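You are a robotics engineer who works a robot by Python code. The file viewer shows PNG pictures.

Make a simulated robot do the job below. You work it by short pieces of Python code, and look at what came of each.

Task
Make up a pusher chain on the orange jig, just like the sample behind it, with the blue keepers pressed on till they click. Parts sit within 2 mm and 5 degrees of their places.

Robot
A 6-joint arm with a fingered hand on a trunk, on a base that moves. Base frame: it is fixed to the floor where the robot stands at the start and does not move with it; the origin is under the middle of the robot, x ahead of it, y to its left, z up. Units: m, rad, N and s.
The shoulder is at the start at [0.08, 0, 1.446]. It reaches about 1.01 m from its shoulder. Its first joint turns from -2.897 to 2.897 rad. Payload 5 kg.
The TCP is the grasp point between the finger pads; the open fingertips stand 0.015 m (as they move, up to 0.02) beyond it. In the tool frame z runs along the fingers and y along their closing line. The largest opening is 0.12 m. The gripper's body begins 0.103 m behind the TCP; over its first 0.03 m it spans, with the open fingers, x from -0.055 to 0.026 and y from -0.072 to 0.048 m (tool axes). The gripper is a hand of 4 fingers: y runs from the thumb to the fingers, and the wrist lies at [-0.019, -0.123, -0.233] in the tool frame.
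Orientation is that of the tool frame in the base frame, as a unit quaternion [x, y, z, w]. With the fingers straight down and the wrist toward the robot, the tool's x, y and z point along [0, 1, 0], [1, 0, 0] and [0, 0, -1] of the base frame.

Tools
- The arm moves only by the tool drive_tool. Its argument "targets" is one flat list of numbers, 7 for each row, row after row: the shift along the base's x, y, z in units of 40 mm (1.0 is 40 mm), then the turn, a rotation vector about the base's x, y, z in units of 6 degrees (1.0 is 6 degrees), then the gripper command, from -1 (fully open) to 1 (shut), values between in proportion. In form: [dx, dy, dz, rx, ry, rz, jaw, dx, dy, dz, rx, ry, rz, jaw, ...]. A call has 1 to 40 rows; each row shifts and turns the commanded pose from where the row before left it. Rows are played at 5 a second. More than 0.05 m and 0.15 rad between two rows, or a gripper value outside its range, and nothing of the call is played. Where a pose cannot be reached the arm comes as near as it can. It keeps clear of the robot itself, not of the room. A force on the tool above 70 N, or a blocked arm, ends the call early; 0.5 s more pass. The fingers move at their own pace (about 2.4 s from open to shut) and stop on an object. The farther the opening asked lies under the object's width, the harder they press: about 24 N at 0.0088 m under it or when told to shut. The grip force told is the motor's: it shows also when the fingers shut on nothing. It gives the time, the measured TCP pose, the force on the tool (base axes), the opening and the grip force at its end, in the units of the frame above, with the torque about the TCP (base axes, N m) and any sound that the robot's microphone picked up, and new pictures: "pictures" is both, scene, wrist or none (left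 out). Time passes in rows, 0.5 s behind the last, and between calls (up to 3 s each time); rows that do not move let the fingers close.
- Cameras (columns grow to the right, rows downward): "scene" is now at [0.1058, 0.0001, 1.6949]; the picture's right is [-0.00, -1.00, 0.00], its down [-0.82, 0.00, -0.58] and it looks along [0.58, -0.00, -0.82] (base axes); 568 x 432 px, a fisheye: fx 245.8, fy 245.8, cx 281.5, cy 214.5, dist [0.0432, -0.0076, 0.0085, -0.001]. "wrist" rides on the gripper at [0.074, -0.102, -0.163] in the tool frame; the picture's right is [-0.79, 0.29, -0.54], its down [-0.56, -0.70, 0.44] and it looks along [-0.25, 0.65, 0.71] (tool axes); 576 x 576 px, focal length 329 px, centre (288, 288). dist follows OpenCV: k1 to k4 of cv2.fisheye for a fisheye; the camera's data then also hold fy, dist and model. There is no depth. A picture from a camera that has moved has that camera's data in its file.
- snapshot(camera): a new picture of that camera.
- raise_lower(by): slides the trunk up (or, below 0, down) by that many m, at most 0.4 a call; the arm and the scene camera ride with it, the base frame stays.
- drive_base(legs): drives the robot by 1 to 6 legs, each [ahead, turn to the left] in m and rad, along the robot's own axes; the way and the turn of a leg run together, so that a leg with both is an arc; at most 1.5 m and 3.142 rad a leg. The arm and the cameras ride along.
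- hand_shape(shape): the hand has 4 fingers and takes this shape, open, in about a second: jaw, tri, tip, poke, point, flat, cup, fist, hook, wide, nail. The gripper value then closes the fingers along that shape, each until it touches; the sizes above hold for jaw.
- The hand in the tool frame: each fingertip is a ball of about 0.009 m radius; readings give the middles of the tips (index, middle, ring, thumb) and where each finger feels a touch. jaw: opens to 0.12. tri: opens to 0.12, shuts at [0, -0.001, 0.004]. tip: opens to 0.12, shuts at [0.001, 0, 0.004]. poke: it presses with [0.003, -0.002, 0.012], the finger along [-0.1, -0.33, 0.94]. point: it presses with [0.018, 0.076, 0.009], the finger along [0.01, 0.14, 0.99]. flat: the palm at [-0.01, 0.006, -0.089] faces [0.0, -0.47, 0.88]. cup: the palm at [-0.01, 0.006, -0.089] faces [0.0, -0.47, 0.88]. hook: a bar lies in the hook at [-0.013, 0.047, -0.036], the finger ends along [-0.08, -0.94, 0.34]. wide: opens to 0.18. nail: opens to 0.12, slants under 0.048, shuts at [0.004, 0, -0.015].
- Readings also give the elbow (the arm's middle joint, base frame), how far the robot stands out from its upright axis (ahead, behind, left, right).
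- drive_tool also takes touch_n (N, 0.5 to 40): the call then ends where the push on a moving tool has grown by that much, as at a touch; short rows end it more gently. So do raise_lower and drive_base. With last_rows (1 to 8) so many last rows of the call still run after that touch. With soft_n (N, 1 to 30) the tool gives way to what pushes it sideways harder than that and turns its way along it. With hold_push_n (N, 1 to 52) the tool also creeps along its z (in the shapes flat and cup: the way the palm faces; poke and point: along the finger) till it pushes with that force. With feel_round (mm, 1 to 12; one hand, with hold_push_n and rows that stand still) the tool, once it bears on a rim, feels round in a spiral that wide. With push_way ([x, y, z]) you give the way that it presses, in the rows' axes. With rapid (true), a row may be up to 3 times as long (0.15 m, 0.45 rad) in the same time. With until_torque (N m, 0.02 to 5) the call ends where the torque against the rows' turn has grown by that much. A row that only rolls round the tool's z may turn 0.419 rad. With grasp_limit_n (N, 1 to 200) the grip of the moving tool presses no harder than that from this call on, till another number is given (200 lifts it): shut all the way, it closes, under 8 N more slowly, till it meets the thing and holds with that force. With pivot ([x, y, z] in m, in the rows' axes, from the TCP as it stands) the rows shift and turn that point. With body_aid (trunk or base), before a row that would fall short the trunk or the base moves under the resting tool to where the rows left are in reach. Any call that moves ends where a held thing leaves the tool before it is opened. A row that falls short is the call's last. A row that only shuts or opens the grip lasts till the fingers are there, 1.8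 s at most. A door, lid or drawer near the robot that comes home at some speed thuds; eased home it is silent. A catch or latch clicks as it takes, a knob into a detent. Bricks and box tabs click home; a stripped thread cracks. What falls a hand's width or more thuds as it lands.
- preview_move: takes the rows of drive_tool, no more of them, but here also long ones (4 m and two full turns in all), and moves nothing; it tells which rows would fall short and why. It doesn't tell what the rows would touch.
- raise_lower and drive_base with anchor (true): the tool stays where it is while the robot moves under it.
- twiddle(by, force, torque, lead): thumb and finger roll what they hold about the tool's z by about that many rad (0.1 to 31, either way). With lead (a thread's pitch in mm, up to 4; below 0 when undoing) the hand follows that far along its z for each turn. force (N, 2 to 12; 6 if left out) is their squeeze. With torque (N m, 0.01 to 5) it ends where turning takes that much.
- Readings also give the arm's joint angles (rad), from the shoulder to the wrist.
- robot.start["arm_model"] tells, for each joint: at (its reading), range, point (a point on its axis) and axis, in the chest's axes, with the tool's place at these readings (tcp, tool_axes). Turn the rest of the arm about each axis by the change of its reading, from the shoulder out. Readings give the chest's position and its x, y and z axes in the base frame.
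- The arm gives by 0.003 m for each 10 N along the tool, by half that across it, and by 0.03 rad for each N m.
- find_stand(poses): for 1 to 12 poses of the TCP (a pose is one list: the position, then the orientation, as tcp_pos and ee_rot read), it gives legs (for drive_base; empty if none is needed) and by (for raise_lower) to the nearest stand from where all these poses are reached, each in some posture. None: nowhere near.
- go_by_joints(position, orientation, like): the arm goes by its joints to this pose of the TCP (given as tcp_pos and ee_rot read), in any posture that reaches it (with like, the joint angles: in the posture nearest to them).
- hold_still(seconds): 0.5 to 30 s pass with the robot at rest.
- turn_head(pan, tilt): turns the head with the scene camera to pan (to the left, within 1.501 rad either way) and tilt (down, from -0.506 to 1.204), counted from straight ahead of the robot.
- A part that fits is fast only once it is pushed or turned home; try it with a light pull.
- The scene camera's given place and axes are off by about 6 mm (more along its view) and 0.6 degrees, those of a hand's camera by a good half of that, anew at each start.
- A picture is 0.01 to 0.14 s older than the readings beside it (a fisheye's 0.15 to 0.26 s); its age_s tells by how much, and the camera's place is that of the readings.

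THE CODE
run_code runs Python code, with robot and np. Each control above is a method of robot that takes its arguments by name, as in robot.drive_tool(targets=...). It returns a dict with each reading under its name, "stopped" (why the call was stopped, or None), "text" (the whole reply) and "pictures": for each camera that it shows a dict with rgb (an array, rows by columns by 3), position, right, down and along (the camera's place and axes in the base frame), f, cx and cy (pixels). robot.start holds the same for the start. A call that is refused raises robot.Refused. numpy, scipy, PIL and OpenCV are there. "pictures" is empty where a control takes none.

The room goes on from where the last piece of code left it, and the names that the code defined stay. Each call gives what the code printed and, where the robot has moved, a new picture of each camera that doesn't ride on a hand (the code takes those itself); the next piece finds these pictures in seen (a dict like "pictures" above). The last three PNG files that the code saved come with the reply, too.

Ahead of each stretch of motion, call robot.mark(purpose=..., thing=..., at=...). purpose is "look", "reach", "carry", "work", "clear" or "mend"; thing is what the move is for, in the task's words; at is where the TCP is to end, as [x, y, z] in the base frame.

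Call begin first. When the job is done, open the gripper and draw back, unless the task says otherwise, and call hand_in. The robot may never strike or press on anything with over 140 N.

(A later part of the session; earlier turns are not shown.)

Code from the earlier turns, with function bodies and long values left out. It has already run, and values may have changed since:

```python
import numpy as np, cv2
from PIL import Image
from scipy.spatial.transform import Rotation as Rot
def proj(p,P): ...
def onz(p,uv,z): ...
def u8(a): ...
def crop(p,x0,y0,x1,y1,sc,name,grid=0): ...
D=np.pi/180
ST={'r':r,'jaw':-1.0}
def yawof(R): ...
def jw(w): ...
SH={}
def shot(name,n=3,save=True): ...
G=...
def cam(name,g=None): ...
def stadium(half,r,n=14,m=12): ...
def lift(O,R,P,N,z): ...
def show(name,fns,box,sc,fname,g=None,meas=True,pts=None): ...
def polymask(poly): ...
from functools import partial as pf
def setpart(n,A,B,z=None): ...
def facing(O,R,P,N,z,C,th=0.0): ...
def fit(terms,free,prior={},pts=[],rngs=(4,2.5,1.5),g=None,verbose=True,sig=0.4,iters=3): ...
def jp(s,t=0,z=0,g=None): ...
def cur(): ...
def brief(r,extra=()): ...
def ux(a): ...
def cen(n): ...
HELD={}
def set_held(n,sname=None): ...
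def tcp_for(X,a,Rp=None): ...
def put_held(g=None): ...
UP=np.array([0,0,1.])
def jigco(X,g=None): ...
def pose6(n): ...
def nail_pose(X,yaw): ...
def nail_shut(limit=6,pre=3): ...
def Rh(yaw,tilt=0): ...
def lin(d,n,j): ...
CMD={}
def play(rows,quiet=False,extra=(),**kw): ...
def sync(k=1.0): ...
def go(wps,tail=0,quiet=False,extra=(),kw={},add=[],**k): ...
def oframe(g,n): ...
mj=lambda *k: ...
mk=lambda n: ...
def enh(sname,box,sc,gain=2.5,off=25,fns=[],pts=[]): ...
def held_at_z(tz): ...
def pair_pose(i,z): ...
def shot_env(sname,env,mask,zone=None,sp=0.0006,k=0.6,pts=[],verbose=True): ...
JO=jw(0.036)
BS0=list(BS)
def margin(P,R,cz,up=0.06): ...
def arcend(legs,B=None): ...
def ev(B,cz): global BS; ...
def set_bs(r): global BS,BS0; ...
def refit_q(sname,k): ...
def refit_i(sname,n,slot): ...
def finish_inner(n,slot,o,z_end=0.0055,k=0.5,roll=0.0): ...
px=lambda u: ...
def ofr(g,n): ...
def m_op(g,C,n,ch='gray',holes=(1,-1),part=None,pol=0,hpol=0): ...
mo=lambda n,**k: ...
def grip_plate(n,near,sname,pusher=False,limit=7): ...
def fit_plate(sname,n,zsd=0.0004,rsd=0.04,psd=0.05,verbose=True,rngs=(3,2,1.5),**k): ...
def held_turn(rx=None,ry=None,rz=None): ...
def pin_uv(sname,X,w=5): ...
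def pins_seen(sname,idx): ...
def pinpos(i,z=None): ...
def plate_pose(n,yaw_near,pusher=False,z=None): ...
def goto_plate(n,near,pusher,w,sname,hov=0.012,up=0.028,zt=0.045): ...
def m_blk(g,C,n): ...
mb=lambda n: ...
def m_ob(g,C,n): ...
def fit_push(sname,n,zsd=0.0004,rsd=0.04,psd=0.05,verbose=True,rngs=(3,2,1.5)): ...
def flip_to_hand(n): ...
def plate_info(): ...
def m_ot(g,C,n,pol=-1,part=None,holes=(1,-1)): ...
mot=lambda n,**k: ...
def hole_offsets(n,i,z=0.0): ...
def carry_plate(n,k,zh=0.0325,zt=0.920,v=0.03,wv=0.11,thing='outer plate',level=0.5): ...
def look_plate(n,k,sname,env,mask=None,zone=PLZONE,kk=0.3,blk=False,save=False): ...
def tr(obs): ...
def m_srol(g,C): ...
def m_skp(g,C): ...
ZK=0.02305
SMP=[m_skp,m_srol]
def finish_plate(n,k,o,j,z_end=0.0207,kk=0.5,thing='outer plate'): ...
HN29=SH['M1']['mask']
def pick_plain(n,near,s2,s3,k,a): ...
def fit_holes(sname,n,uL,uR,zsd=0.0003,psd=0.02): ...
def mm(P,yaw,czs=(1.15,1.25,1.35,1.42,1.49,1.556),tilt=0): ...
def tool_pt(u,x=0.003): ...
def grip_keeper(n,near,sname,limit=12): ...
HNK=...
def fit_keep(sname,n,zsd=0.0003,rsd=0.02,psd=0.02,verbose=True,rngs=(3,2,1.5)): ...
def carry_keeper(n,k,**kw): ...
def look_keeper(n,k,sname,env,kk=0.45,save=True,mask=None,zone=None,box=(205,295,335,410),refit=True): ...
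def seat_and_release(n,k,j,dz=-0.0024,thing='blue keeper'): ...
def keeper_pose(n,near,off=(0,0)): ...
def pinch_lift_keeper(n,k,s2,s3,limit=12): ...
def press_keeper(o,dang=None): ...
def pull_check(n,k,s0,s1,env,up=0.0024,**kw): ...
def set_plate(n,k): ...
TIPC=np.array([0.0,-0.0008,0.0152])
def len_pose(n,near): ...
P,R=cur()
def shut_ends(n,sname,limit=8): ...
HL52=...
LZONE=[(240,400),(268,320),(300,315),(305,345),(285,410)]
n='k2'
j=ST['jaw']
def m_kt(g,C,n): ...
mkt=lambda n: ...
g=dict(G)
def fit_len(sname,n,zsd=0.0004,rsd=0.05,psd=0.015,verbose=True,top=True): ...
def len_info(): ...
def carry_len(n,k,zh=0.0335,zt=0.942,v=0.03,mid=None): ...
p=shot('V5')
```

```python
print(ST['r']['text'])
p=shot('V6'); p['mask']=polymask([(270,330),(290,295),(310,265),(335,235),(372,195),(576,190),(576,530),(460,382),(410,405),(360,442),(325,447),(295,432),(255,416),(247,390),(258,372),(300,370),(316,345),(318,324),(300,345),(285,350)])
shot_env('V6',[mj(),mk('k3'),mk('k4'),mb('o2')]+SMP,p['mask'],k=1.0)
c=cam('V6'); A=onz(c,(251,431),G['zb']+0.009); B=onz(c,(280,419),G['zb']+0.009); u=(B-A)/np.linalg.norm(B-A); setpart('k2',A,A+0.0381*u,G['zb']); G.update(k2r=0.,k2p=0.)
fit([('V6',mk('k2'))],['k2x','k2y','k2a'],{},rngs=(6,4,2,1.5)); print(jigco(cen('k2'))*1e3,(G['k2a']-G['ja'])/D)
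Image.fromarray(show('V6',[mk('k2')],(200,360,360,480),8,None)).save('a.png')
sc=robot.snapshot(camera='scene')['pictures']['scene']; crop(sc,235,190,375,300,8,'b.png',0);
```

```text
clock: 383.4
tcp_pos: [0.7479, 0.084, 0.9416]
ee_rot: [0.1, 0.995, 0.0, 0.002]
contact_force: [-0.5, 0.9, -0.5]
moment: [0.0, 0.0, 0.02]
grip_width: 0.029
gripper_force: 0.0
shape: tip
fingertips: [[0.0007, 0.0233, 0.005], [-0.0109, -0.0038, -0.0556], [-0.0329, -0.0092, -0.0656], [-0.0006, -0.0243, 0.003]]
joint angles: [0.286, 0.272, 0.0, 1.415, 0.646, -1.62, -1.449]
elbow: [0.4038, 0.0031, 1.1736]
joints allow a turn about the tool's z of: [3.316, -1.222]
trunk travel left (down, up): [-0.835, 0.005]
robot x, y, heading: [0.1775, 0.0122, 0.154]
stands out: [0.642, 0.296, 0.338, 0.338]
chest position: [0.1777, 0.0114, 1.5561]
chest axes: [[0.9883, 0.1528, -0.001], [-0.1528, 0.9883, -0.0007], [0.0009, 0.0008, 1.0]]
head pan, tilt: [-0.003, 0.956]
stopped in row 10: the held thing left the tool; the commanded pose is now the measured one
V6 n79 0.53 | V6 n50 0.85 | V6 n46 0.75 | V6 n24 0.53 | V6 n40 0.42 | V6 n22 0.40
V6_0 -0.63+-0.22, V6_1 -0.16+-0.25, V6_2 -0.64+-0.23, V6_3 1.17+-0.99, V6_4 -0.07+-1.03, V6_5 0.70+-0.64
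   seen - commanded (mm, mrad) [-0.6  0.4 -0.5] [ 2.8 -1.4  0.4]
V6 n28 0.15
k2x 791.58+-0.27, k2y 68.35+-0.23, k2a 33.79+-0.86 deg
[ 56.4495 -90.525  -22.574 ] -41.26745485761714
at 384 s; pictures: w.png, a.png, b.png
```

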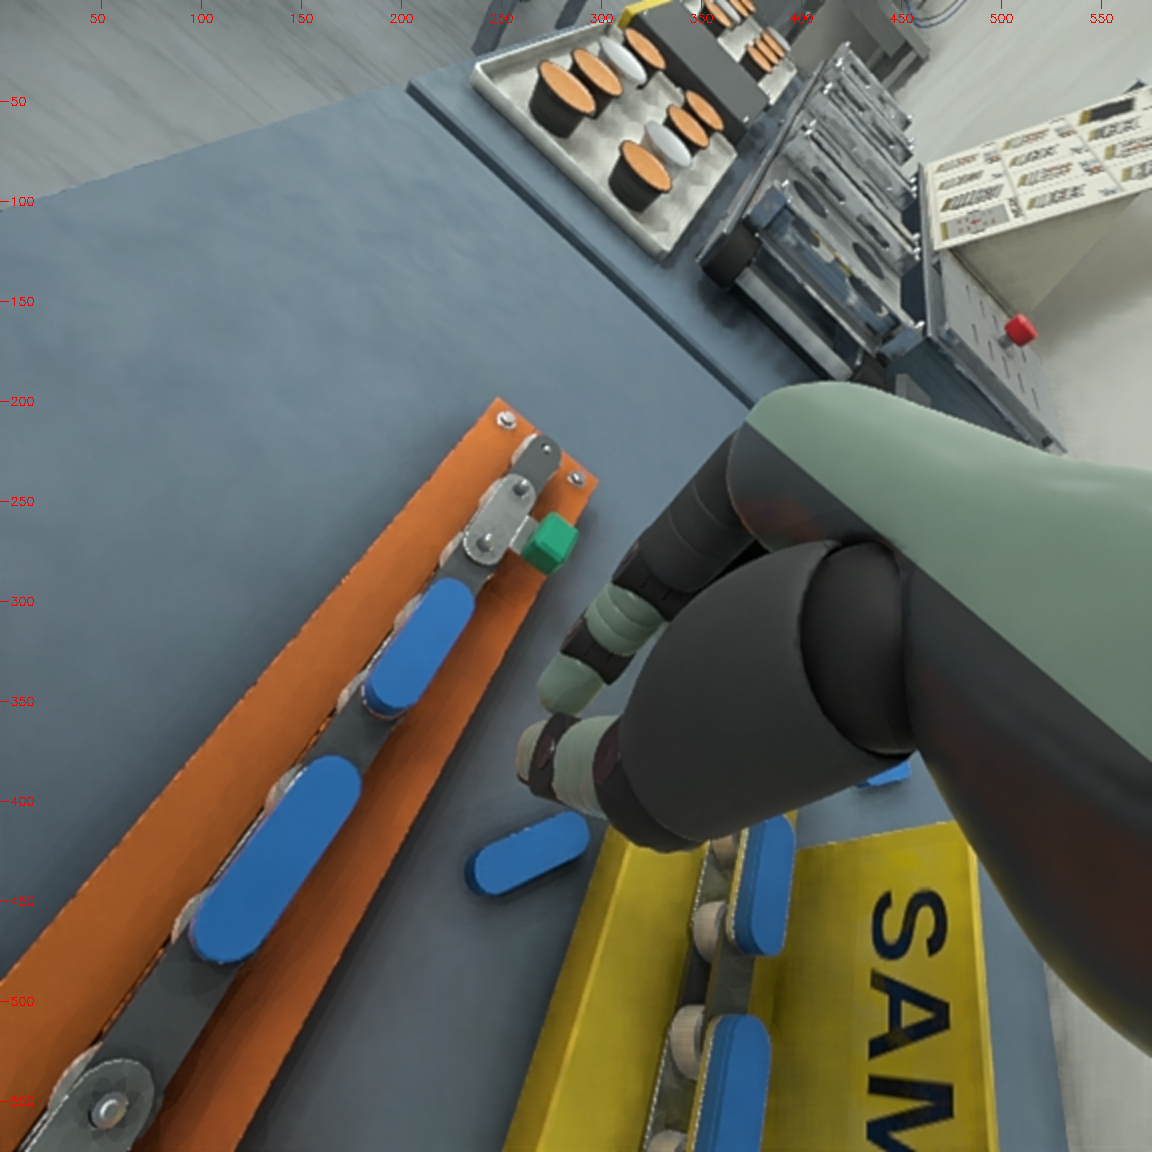

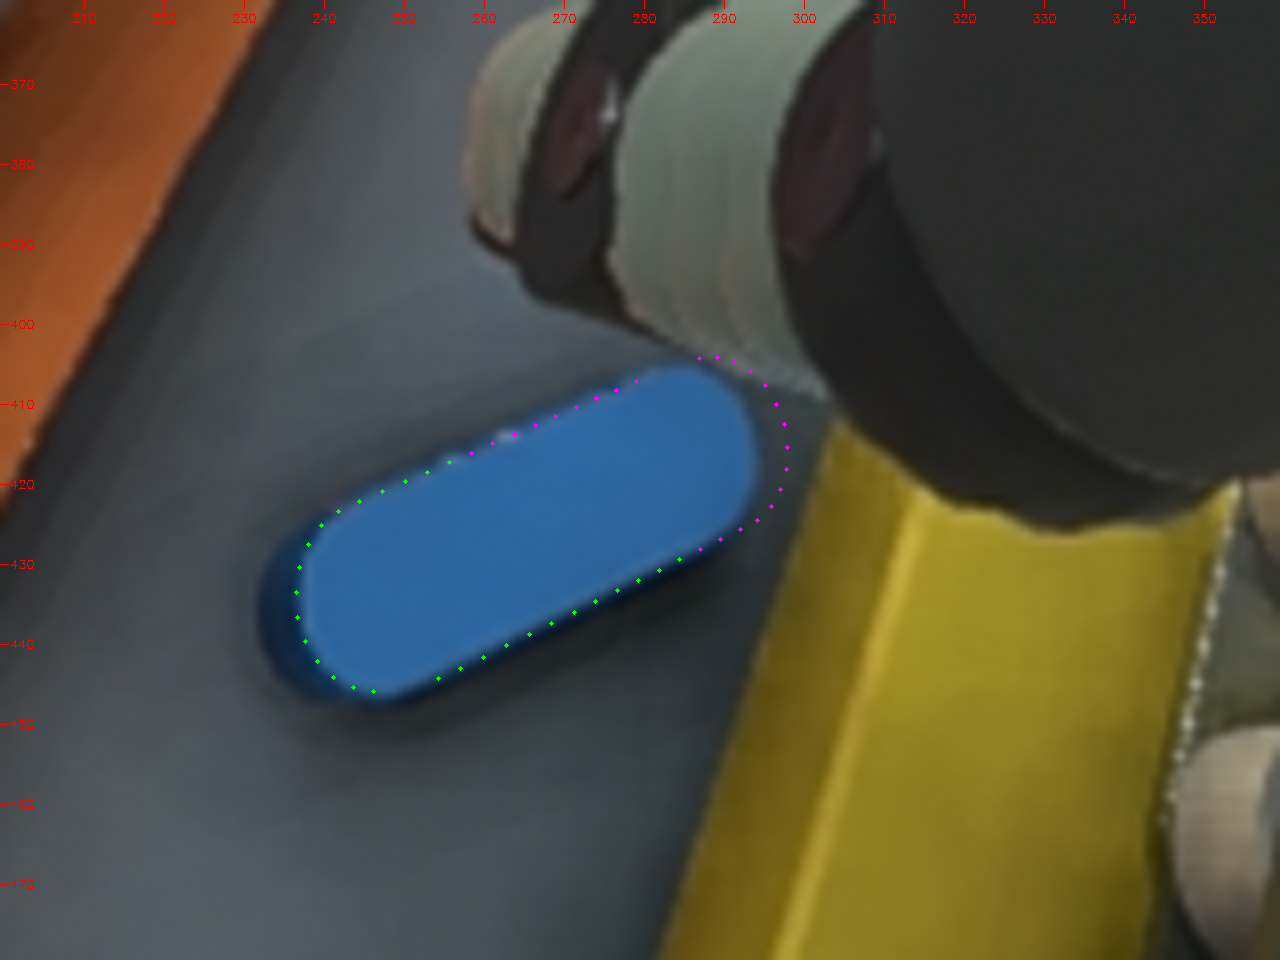

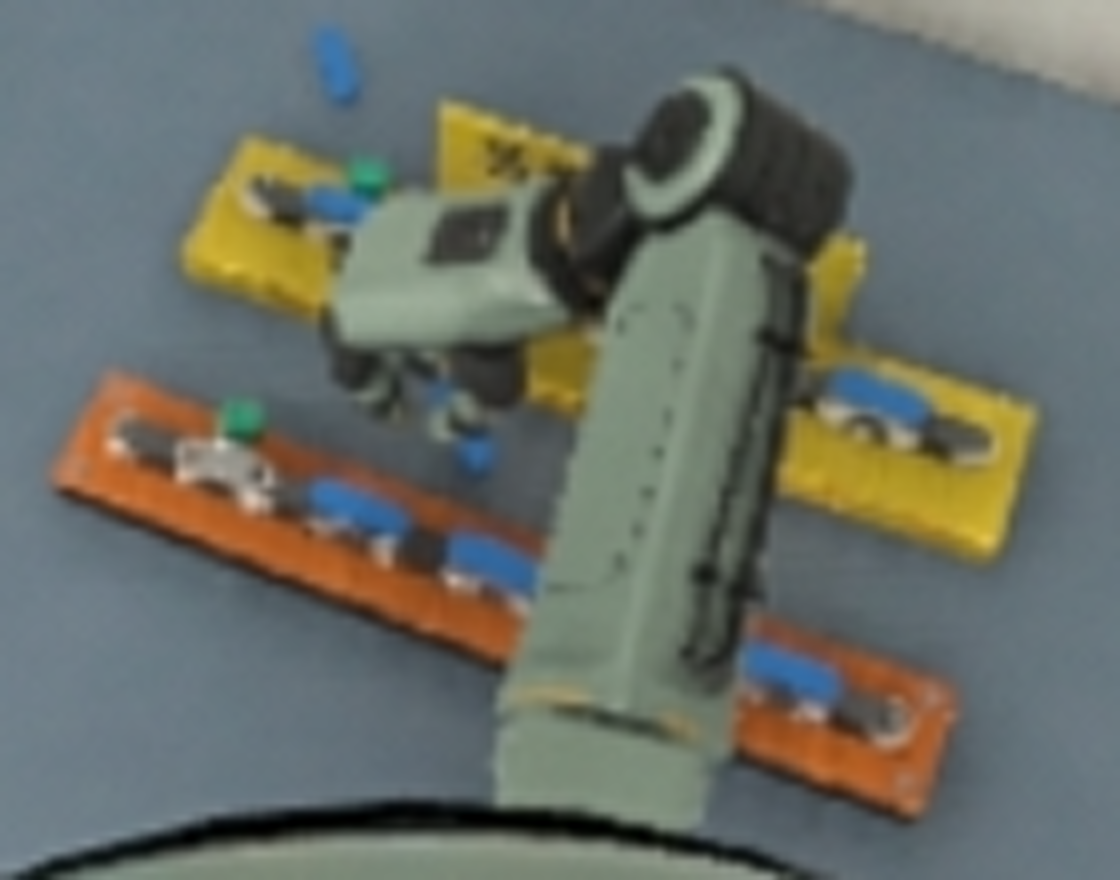

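```python
HT0=polymask([(266,335),(290,295),(310,265),(335,235),(372,195),(576,190),(576,530),(460,382),(410,400),(355,424),(330,429),(303,412),(280,400),(262,397),(255,380),(260,360),(275,355),(268,350)]); SH['V6']['mask']=HT0
G['k2x']-=0.003*np.cos(G['k2a']); G['k2y']-=0.003*np.sin(G['k2a'])
def m_ktop(g,C,n):
    O,R=oframe(g,n); P,N=stadium(g['pitch']/2,g['WK']/2); return [lift(O,R,P,N,g['HK'])+('blu',1)]
fit([('V6',pf(m_ktop,n='k2'))],['k2x','k2y','k2a'],{},rngs=(4,2,1.5)); print(jigco(cen('k2'))*1e3,G['k2a']/D)
Image.fromarray(show('V6',[mk('k2')],(200,360,360,480),8,None)).save('a.png')
c=cam('V6')
for u in ((298,425),(283,478),(262,540)): print('base foot',(jigco(onz(c,u,G['zb']))*1e3).round(1))
for u in ((313,426),(297,478)): print('base top edge',[(jigco(onz(c,u,G['zb']+h))*1e3).round(1)[1] for h in (0.02,0.024,0.028)])
set_bs(ST['r'])
for b in (0,0.04):
    BS=arcend([(b,0)]); print('ahead',b); cz=(1.15,1.2,1.25,1.3,1.36,1.42,1.48,1.52,1.556)
    print('k2 -75  ',mm(cen('k2')-0.006*UP,-75,cz)); print('k1 cross',mm(cen('k1')-0.006*UP,-66,cz))
    for s in (0,0.0762): print('stage -60',mm(jp(s,0,0.026),-60,cz)); print('stage +30',mm(jp(s,0,0.045),30,cz))
    for k in (0,3): print('slot',k,'+75',mm(jp((2-k)*0.0762,0,0.036),75,cz))
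BS=list(BS0)
```

```text
V6 n52 0.31
k2x 787.94+-0.18, k2y 66.35+-0.14, k2a 33.80+-0.43 deg
[ 53.5732 -87.5317 -22.574 ] 33.799350857336414
base foot [  71.6 -118.9  -22.6]
base foot [  28.8 -121.   -22.6]
base foot [ -12.7 -120.4  -22.6]
base top edge [np.float64(-121.2), np.float64(-118.7), np.float64(-116.2)]
base top edge [np.float64(-120.8), np.float64(-118.3), np.float64(-115.9)]
[0.1792, 0.0114, 0.15339437710372156]
ahead 0
k2 -75   1.15:-1.00 1.20:-1.00 1.25:-1.00 1.30:-1.00 1.36:-1.00 1.42: 0.11 1.48: 0.24 1.52: 0.33 1.56: 0.42
k1 cross 1.15: 0.24 1.20:-1.00 1.25:-1.00 1.30:-1.00 1.36:-1.00 1.42:-1.00 1.48:-1.00 1.52:-1.00 1.56:-1.00
stage -60 1.15:-1.00 1.20:-1.00 1.25:-1.00 1.30:-1.00 1.36:-1.00 1.42: 0.05 1.48: 0.19 1.52: 0.24 1.56: 0.24
stage +30 1.15:-1.00 1.20:-1.00 1.25:-1.00 1.30:-1.00 1.36: 0.07 1.42: 0.24 1.48: 0.20 1.52: 0.18 1.56: 0.17
stage -60 1.15:-1.00 1.20:-1.00 1.25:-1.00 1.30:-1.00 1.36:-1.00 1.42:-1.00 1.48: 0.13 1.52: 0.21 1.56: 0.30
stage +30 1.15:-1.00 1.20:-1.00 1.25:-1.00 1.30:-1.00 1.36: 0.13 1.42: 0.28 1.48: 0.23 1.52: 0.21 1.56: 0.21
slot 0 +75 1.15:-1.00 1.20:-1.00 1.25:-1.00 1.30:-1.00 1.36: 0.02 1.42: 0.15 1.48: 0.28 1.52: 0.37 1.56: 0.46
slot 3 +75 1.15:-1.00 1.20:-1.00 1.25:-1.00 1.30:-1.00 1.36:-1.00 1.42:-1.00 1.48:-1.00 1.52: 0.07 1.56: 0.15
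ahead 0.04
k2 -75   1.15:-1.00 1.20:-1.00 1.25:-1.00 1.30:-1.00 1.36:-1.00 1.42: 0.07 1.48: 0.20 1.52: 0.29 1.56: 0.37
k1 cross 1.15: 0.10 1.20: 0.17 1.25: 0.24 1.30: 0.34 1.36:-1.00 1.42:-1.00 1.48:-1.00 1.52:-1.00 1.56:-1.00
stage -60 1.15:-1.00 1.20:-1.00 1.25:-1.00 1.30:-1.00 1.36:-1.00 1.42: 0.03 1.48: 0.16 1.52: 0.15 1.56: 0.15
stage +30 1.15:-1.00 1.20:-1.00 1.25:-1.00 1.30:-1.00 1.36: 0.03 1.42: 0.15 1.48: 0.10 1.52: 0.09 1.56: 0.08
stage -60 1.15:-1.00 1.20:-1.00 1.25:-1.00 1.30:-1.00 1.36:-1.00 1.42:-1.00 1.48: 0.09 1.52: 0.18 1.56: 0.26
stage +30 1.15:-1.00 1.20:-1.00 1.25:-1.00 1.30:-1.00 1.36: 0.10 1.42: 0.18 1.48: 0.13 1.52: 0.11 1.56: 0.11
slot 0 +75 1.15:-1.00 1.20:-1.00 1.25:-1.00 1.30:-1.00 1.36:-1.00 1.42: 0.11 1.48: 0.25 1.52: 0.35 1.56: 0.37
slot 3 +75 1.15:-1.00 1.20:-1.00 1.25:-1.00 1.30:-1.00 1.36:-1.00 1.42:-1.00 1.48:-1.00 1.52: 0.02 1.56: 0.10
at 384 s; pictures: a.png
```

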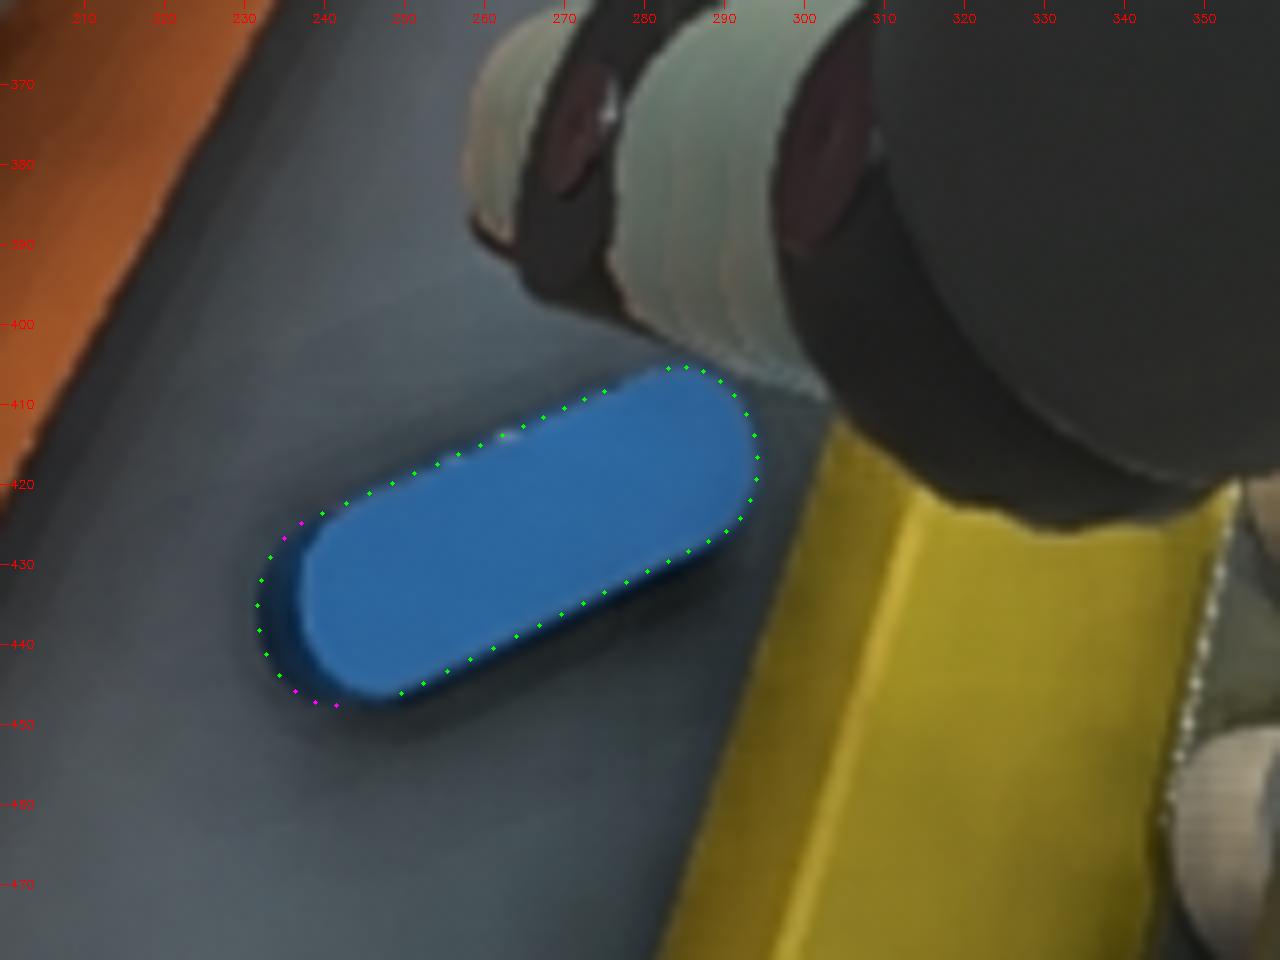

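```python
import inspect
ps=robot.snapshot(camera='scene'); pw=robot.snapshot(camera='wrist')
print(ps['text'][:1500])
Image.fromarray(cv2.resize(u8(ps['pictures']['scene']['rgb']),None,fx=2,fy=2,interpolation=cv2.INTER_CUBIC)).save('a.png')
Image.fromarray(cv2.resize(u8(pw['pictures']['wrist']['rgb']),None,fx=2,fy=2,interpolation=cv2.INTER_CUBIC)).save('b.png')
print(cur(), CMD, ST)
```

```text
taken
(array([0.7477, 0.0834, 0.9421]), Rotation.from_matrix(array([[-0.9804,  0.1971,  0.0042],
                            [ 0.1971,  0.9804, -0.0003],
                            [-0.0042,  0.0005, -1.    ]]))) {'P': array([0.7477, 0.0834, 0.9421]), 'R': Rotation.from_matrix(array([[-0.9804,  0.1971,  0.0042],
                            [ 0.1971,  0.9804, -0.0003],
                            [-0.0042,  0.0005, -1.    ]]))} {'r': {'stopped': 'stopped in row 10: the held thing left the tool; the commanded pose is now the measured one', 'text': "clock: 383.4\ntcp_pos: [0.7479, 0.084, 0.9416]\nee_rot: [0.1, 0.995, 0.0, 0.002]\ncontact_force: [-0.5, 0.9, -0.5]\nmoment: [0.0, 0.0, 0.02]\ngrip_width: 0.029\ngripper_force: 0.0\nshape: tip\nfingertips: [[0.0007, 0.0233, 0.005], [-0.0109, -0.0038, -0.0556], [-0.0329, -0.0092, -0.0656], [-0.0006, -0.0243, 0.003]]\njoint angles: [0.286, 0.272, 0.0, 1.415, 0.646, -1.62, -1.449]\nelbow: [0.4038, 0.0031, 1.1736]\njoints allow a turn about the tool's z of: [3.316, -1.222]\ntrunk travel left (down, up): [-0.835, 0.005]\nrobot x, y, heading: [0.1775, 0.0122, 0.154]\nstands out: [0.642, 0.296, 0.338, 0.338]\nchest position: [0.1777, 0.0114, 1.5561]\nchest axes: [[0.9883, 0.1528, -0.001], [-0.1528, 0.9883, -0.0007], [0.0009, 0.0008, 1.0]]\nhead pan, tilt: [-0.003, 0.956]\nstopped in row 10: the held thing left the tool; the commanded pose is now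 the measured one", 'clock': 383.4, 'tcp_pos': [0.7479, 0.084, 0.9416], 'ee_rot': [0.1, 0.995, 0.0, 0.002], 'contact_force': [-0.5, 0.9, -0.5], 'moment': [0.0, 0.0, 0.02], 'grip_width': 0.029, 'gripper_force': 0.0, 'shape': 'tip', 'fingertips': [[0.0007, 0.0233, 0.005], [-0.0109, -0.0038, -0.0556], [-0.0329, -0.0092, -0.0656], [-0.0006, -0.0243, 0.003]], 'joint angles': [0.286, 0.272, 0.0, 1.415, 0.646, -1.62, -1.449], 'elbow': [0.4038, 0.0031, 1.1736], "joints allow a turn about the tool's z of": [3.316, -1.222], 'trunk travel left (down, up)': [-0.835, 0.005], 'robot x, y, heading': [0.1775, 0.0122, 0.154], 'stands out': [0.642, 0.296, 0.338, 0.338], 'chest position': [0.1777, 0.0114, 1.5561], 'chest axes': [[0.9883, 0.1528, -0.001], [-0.1528, 0.9883, -0.0007], [0.0009, 0.0008, 1.0]], 'head pan, tilt': [-0.003, 0.956], 'stopped in row 10': 'the held thing left the tool; the commanded pose is now the measured one', 'pictures': {}}, 'jaw': 1.0, 'cp': ({'stopped': 'stopped in row 10: the held thing left the tool; the commanded pose is now the measured one', 'text': "clock: 383.4\ntcp_pos: [0.7479, 0.084, 0.9416]\nee_rot: [0.1, 0.995, 0.0, 0.002]\ncontact_force: [-0.5, 0.9, -0.5]\nmoment: [0.0, 0.0, 0.02]\ngrip_width: 0.029\ngripper_force: 0.0\nshape: tip\nfingertips: [[0.0007, 0.0233, 0.005], [-0.0109, -0.0038, -0.0556], [-0.0329, -0.0092, -0.0656], [-0.0006, -0.0243, 0.003]]\njoint angles: [0.286, 0.272, 0.0, 1.415, 0.646, -1.62, -1.449]\nelbow: [0.4038, 0.0031, 1.1736]\njoints allow a turn about the tool's z of: [3.316, -1.222]\ntrunk travel left (down, up): [-0.835, 0.005]\nrobot x, y, heading: [0.1775, 0.0122, 0.154]\nstands out: [0.642, 0.296, 0.338, 0.338]\nchest position: [0.1777, 0.0114, 1.5561]\nchest axes: [[0.9883, 0.1528, -0.001], [-0.1528, 0.9883, -0.0007], [0.0009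, 0.0008, 1.0]]\nhead pan, tilt: [-0.003, 0.956]\nstopped in row 10: the held thing left the tool; the commanded pose is now the measured one", 'clock': 383.4, 'tcp_pos': [0.7479, 0.084, 0.9416], 'ee_rot': [0.1, 0.995, 0.0, 0.002], 'contact_force': [-0.5, 0.9, -0.5], 'moment': [0.0, 0.0, 0.02], 'grip_width': 0.029, 'gripper_force': 0.0, 'shape': 'tip', 'fingertips': [[0.0007, 0.0233, 0.005], [-0.0109, -0.0038, -0.0556], [-0.0329, -0.0092, -0.0656], [-0.0006, -0.0243, 0.003]], 'joint angles': [0.286, 0.272, 0.0, 1.415, 0.646, -1.62, -1.449], 'elbow': [0.4038, 0.0031, 1.1736], "joints allow a turn about the tool's z of": [3.316, -1.222], 'trunk travel left (down, up)': [-0.835, 0.005], 'robot x, y, heading': [0.1775, 0.0122, 0.154], 'stands out': [0.642, 0.296, 0.338, 0.338], 'chest position': [0.1777, 0.0114, 1.5561], 'chest axes': [[0.9883, 0.1528, -0.001], [-0.1528, 0.9883, -0.0007], [0.0009, 0.0008, 1.0]], 'head pan, tilt': [-0.003, 0.956], 'stopped in row 10': 'the held thing left the tool; the commanded pose is now the measured one', 'pictures': {}}, array([0.7477, 0.0834, 0.9421]), Rotation.from_matrix(array([[-0.9804,  0.1971,  0.0042],
                            [ 0.1971,  0.9804, -0.0003],
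                            [-0.0042,  0.0005, -1.    ]])))}
at 384 s; pictures: a.png, b.png
```

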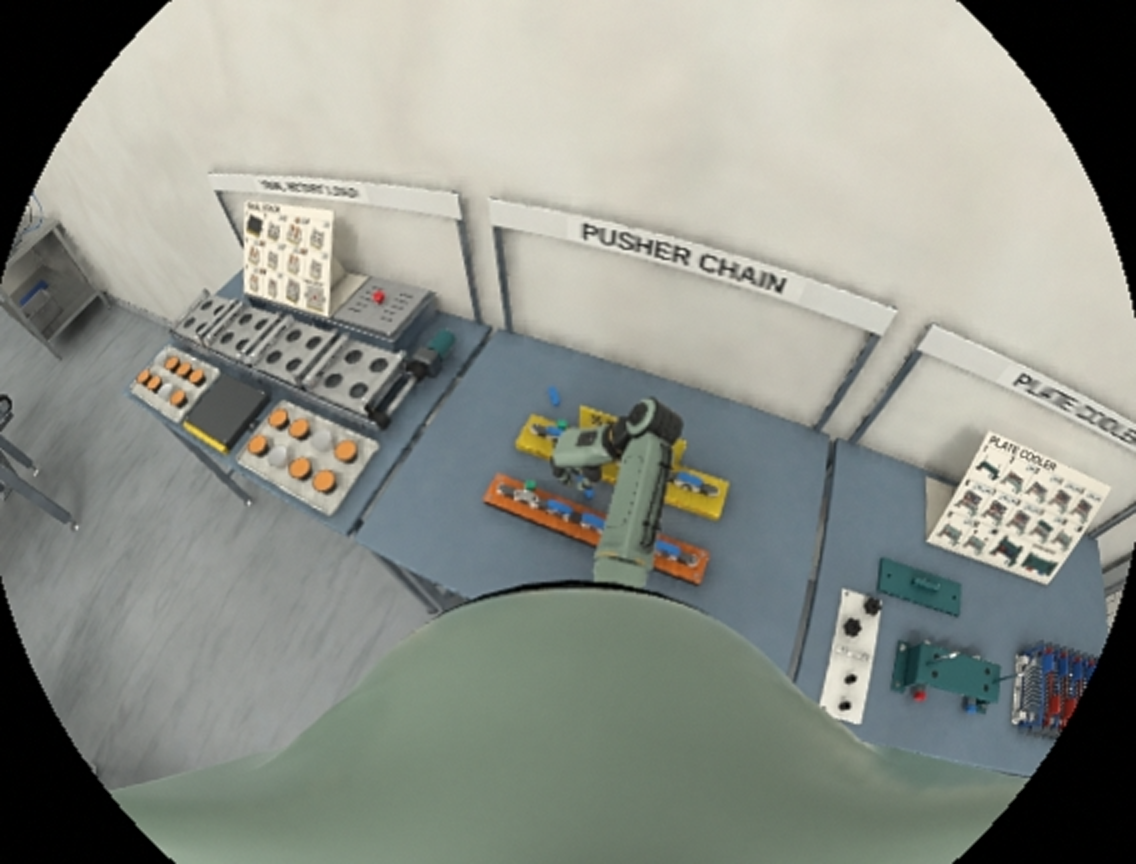

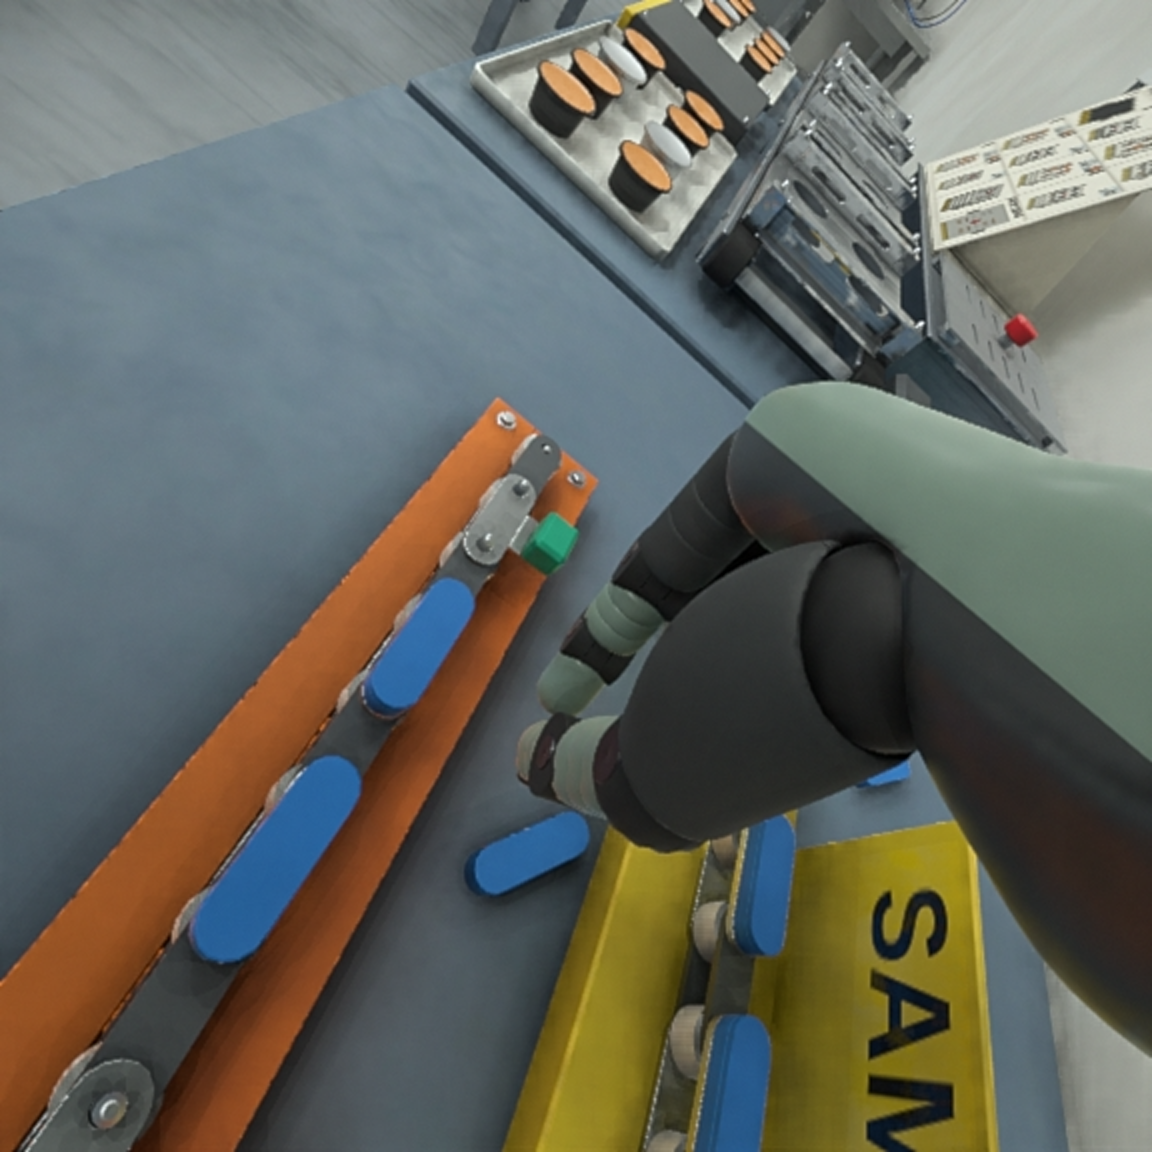

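```python
print(G['k2x'],G['k2y'],G['k2a']/D,jigco(cen('k2')))
Xk=cen('k2')
print('pick',mm(nail_pose(Xk,-75*D),-75))
for s,t in ((-0.076,0.08),(-0.05,0.08),(-0.02,0.08)):
    X=jp(s,t,G['zb']-G['jz']); print(s,t,X.round(3),mm(nail_pose(X,-15*D),-15))
for k in (3,0):
    X=jp((2-k)*0.0762-0.021,0,ZK); print(k,X.round(3),mm(nail_pose(X,-19*D),-19))
print('k1',mm(nail_pose(cen('k1'),-66*D),-66))
print(ST['r']['text']); print(JO, jw(0.029))
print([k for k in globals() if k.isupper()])
```

```text
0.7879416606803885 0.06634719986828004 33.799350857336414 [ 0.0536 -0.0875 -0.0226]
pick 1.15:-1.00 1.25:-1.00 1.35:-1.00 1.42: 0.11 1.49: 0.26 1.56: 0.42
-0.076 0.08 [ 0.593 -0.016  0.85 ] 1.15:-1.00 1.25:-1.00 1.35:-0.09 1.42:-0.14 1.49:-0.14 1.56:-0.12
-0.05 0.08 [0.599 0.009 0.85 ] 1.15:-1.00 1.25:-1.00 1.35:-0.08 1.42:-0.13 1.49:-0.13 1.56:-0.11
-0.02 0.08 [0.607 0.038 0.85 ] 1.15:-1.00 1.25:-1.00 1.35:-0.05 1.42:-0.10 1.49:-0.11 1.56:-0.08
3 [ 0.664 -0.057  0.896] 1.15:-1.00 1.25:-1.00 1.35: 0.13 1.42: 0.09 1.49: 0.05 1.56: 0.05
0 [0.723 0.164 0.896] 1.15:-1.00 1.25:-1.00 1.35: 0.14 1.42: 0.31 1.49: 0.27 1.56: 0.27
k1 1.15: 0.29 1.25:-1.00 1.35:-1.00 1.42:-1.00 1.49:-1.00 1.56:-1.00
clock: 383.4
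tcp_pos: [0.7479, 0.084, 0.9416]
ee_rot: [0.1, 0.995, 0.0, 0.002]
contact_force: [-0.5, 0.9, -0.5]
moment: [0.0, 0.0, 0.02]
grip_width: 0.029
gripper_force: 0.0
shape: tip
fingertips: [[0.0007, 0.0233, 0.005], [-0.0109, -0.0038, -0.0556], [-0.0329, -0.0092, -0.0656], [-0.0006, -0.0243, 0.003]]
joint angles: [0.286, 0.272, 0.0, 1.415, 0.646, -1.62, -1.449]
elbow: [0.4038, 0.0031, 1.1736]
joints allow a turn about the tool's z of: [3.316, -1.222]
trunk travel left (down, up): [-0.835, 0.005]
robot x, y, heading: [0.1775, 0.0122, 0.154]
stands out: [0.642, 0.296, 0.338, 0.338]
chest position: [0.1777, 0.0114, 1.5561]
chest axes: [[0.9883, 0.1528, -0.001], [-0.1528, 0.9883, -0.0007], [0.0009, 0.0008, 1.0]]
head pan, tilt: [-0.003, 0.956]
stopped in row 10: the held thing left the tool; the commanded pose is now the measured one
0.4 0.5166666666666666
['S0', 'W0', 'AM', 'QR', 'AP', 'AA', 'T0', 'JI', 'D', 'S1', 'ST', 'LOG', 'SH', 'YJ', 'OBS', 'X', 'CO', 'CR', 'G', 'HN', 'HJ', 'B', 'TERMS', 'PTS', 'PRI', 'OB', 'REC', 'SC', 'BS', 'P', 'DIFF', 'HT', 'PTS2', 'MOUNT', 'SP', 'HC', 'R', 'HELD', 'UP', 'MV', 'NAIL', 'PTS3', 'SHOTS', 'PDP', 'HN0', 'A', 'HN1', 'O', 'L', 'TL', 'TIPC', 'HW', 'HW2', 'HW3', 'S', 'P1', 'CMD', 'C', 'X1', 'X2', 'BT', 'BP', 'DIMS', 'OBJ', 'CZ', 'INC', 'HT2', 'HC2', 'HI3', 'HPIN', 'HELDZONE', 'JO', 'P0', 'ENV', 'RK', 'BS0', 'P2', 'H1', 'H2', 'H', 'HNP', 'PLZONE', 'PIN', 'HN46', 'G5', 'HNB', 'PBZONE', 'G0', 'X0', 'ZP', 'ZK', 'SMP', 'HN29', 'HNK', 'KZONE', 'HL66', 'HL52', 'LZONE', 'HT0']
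at 384 s; pictures: none, as the robot has not moved
```

```python
yaw=-75*D
Xp=cen('k2')-0.002*ux(G['k2a'])
Pg=nail_pose(Xp,yaw); Rg=Rh(yaw)
robot.mark(purpose='mend',thing='blue keeper',at=[float(x) for x in Pg])
r=robot.hand_shape(shape='nail'); ST['r']=r; ST['jaw']=-1.0; brief(r,('fingertips',)); sync(1.0)
P0=CMD['P'].copy()
wps=[(np.r_[(0.5*P0+0.5*Pg)[:2],0.932],Rh(2*D)),(np.r_[Pg[:2],0.905],Rh(-70*D)),(Pg+0.032*UP,Rg)]
r=go(wps,v=0.02,wv=0.145,blend=0.012,jaw=jw(0.029),dec=4,tail=1,extra=('fingertips',))
p=shot('m1'); p['mask']=HN29
```

```text
t 385.4 tcp [0.7482 0.0831 0.9428] yaw 78.59 z_t [ 0.004 -0.001] F [1.0, 1.2, -0.2] w 0.1095 gf 0.0 stop: None
    fingertips: [[-0.0006, 0.0615, 0.0042], [-0.0115, -0.0036, -0.0552], [-0.0329, -0.0092, -0.0656], [0.0004, -0.0673, 0.0031]]
   seen - commanded (mm, mrad) [ 0.5 -0.3  0.7] [-1.  -0.  -0.7]
t 390.4 tcp [0.7835 0.0646 0.8744] yaw -74.97 z_t [-0.002  0.002] F [0.1, -0.4, -0.7] w 0.0295 gf 0.1 stop: None
    fingertips: [[0.0037, 0.0235, -0.0153], [-0.0115, -0.0036, -0.0552], [-0.0329, -0.0092, -0.0656], [0.003, -0.0241, -0.0177]]
at 390 s; pictures: scene, w.png
```

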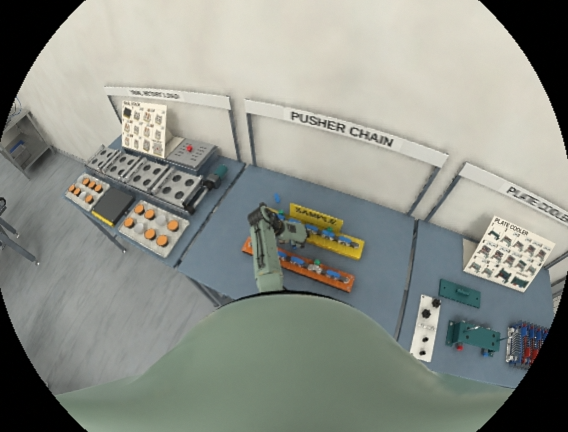

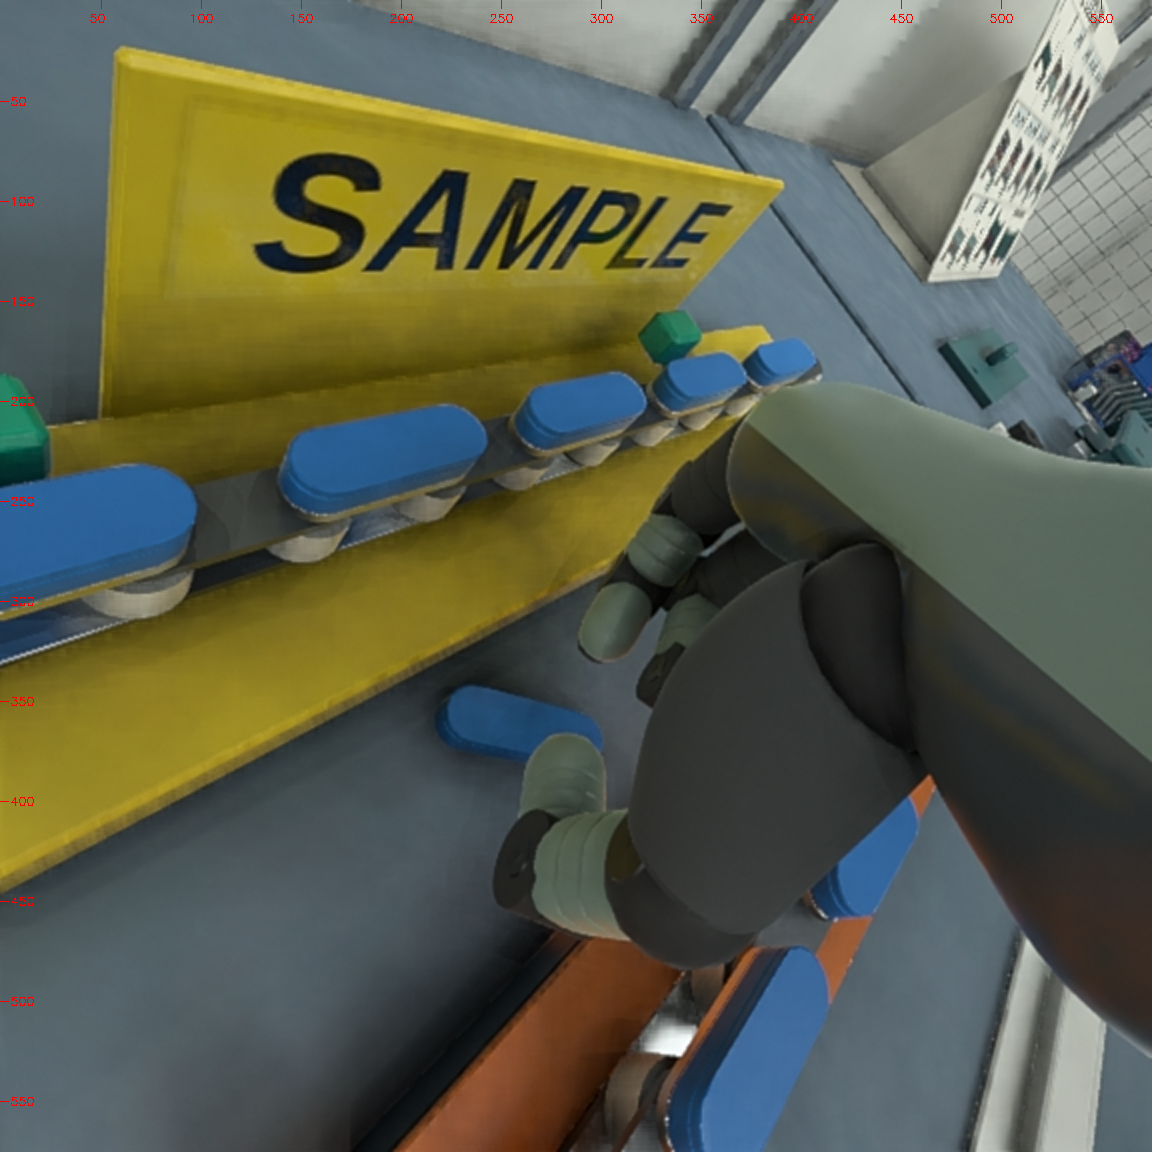

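```python
shot_env('m1',[mj(),mk('k4')]+SMP,HN29,k=0.6)
G.update(k2z=G['zb'],k2r=0.,k2p=0.)
fit([('m1',mk('k2'))],['k2x','k2y','k2a'],rngs=(4,2,1.5))
print(jigco(cen('k2')))
Xp=cen('k2')-0.002*ux(G['k2a']); Pg=nail_pose(Xp,yaw)
# where the jig's back edge and sample's front edge will be in the tool frame at the grasp
for nm,t in (('jig',-0.035),('sample',-0.120)):
    print(nm,[ (Rg.inv().apply(jp(s,t,0)-Pg)*1e3).round(0).tolist() for s in ((0.08,0.10,0.12,0.14) if nm=='jig' else (0.0,0.02,0.04,0.06))])
P,R=cur()
pts=[P+R.apply(Rg.inv().apply(jp(s,t,0)-Pg)) for t in (-0.035,-0.12) for s in np.arange(-0.02,0.16,0.005)]
Image.fromarray(enh('m1',(180,240,400,520),4,1.6,10,[mk('k2')],pts)).save('a.png')
```

```text
m1 n14 0.23 | m1 n15 0.95 | m1 n140 0.29 | m1 n53 0.32
m1_0 -0.26+-0.21, m1_1 -0.68+-0.14, m1_2 -0.86+-0.16, m1_3 -1.62+-0.70, m1_4 -0.25+-1.05, m1_5 0.28+-0.55
   seen - commanded (mm, mrad) [-0.3  0.2 -1.9] [0.4 1.5 0.8]
m1 n39 0.27
k2x 787.95+-0.20, k2y 66.56+-0.14, k2a 33.51+-0.47 deg
[ 0.0538 -0.0875 -0.0226]
jig [[-27.0, -51.0, -29.0], [-18.0, -68.0, -29.0], [-8.0, -85.0, -29.0], [2.0, -103.0, -29.0]]
sample [[6.0, 61.0, -29.0], [16.0, 44.0, -29.0], [26.0, 27.0, -29.0], [36.0, 9.0, -29.0]]
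at 390 s; pictures: a.png
```

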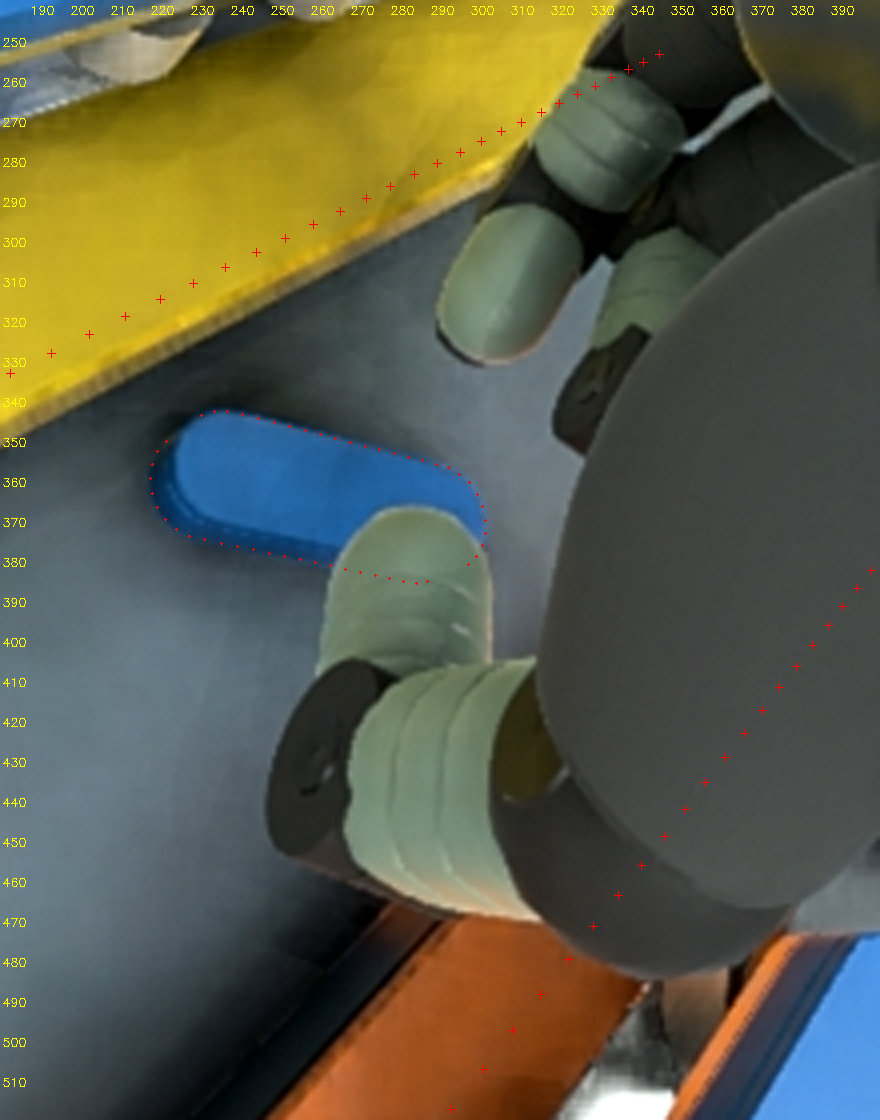

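```python
robot.mark(purpose='mend',thing='blue keeper',at=[float(x) for x in Pg])
r=go([(Pg+0.020*UP,Rg),(Pg+0.0012*UP,Rg)],v=0.005,wv=0.03,acc=1,blend=0.002,kw=dict(touch_n=4.0),extra=('fingertips',))
P,R=cur(); print('above',(P-Pg)*1e3)
if (P-Pg)[2]<0.003:
    r=nail_shut(12,2)
p=shot('m2'); p['mask']=HNK
Image.fromarray(enh('m2',(220,290,345,410),7,1.6,10,[mk('k2')])).save('a.png')
```

```text
t 392.0 tcp [0.7838 0.0643 0.8458] yaw -74.93 z_t [-0.     0.001] F [-1.0, -0.3, 0.7] w 0.0295 gf 0.0 stop: None
    fingertips: [[0.0037, 0.0235, -0.0153], [-0.0115, -0.0036, -0.0552], [-0.0329, -0.0092, -0.0656], [0.003, -0.0241, -0.0177]]
    touch: [[0.0056, 0.05, -0.0291], -, -, -]
above [0.1899 0.5892 2.1411]
t 394.5 tcp [0.784  0.0646 0.845 ] yaw -74.87 z_t [ 0.003 -0.001] F [-0.6, -0.3, 2.8] w 0.0128 gf 12.4 stop: None
    mean force: [-0.23, 0.09, 1.66]
    fingertips: [[0.0046, 0.0143, -0.0144], [-0.0114, -0.0049, -0.0676], [-0.0334, -0.007, -0.0763], [0.0037, -0.0174, -0.0173]]
    touch: [[0.0027, 0.0085, -0.0104], -, -, [0.0042, -0.01, -0.0147]]
at 394 s; pictures: scene, w.png, a.png
```

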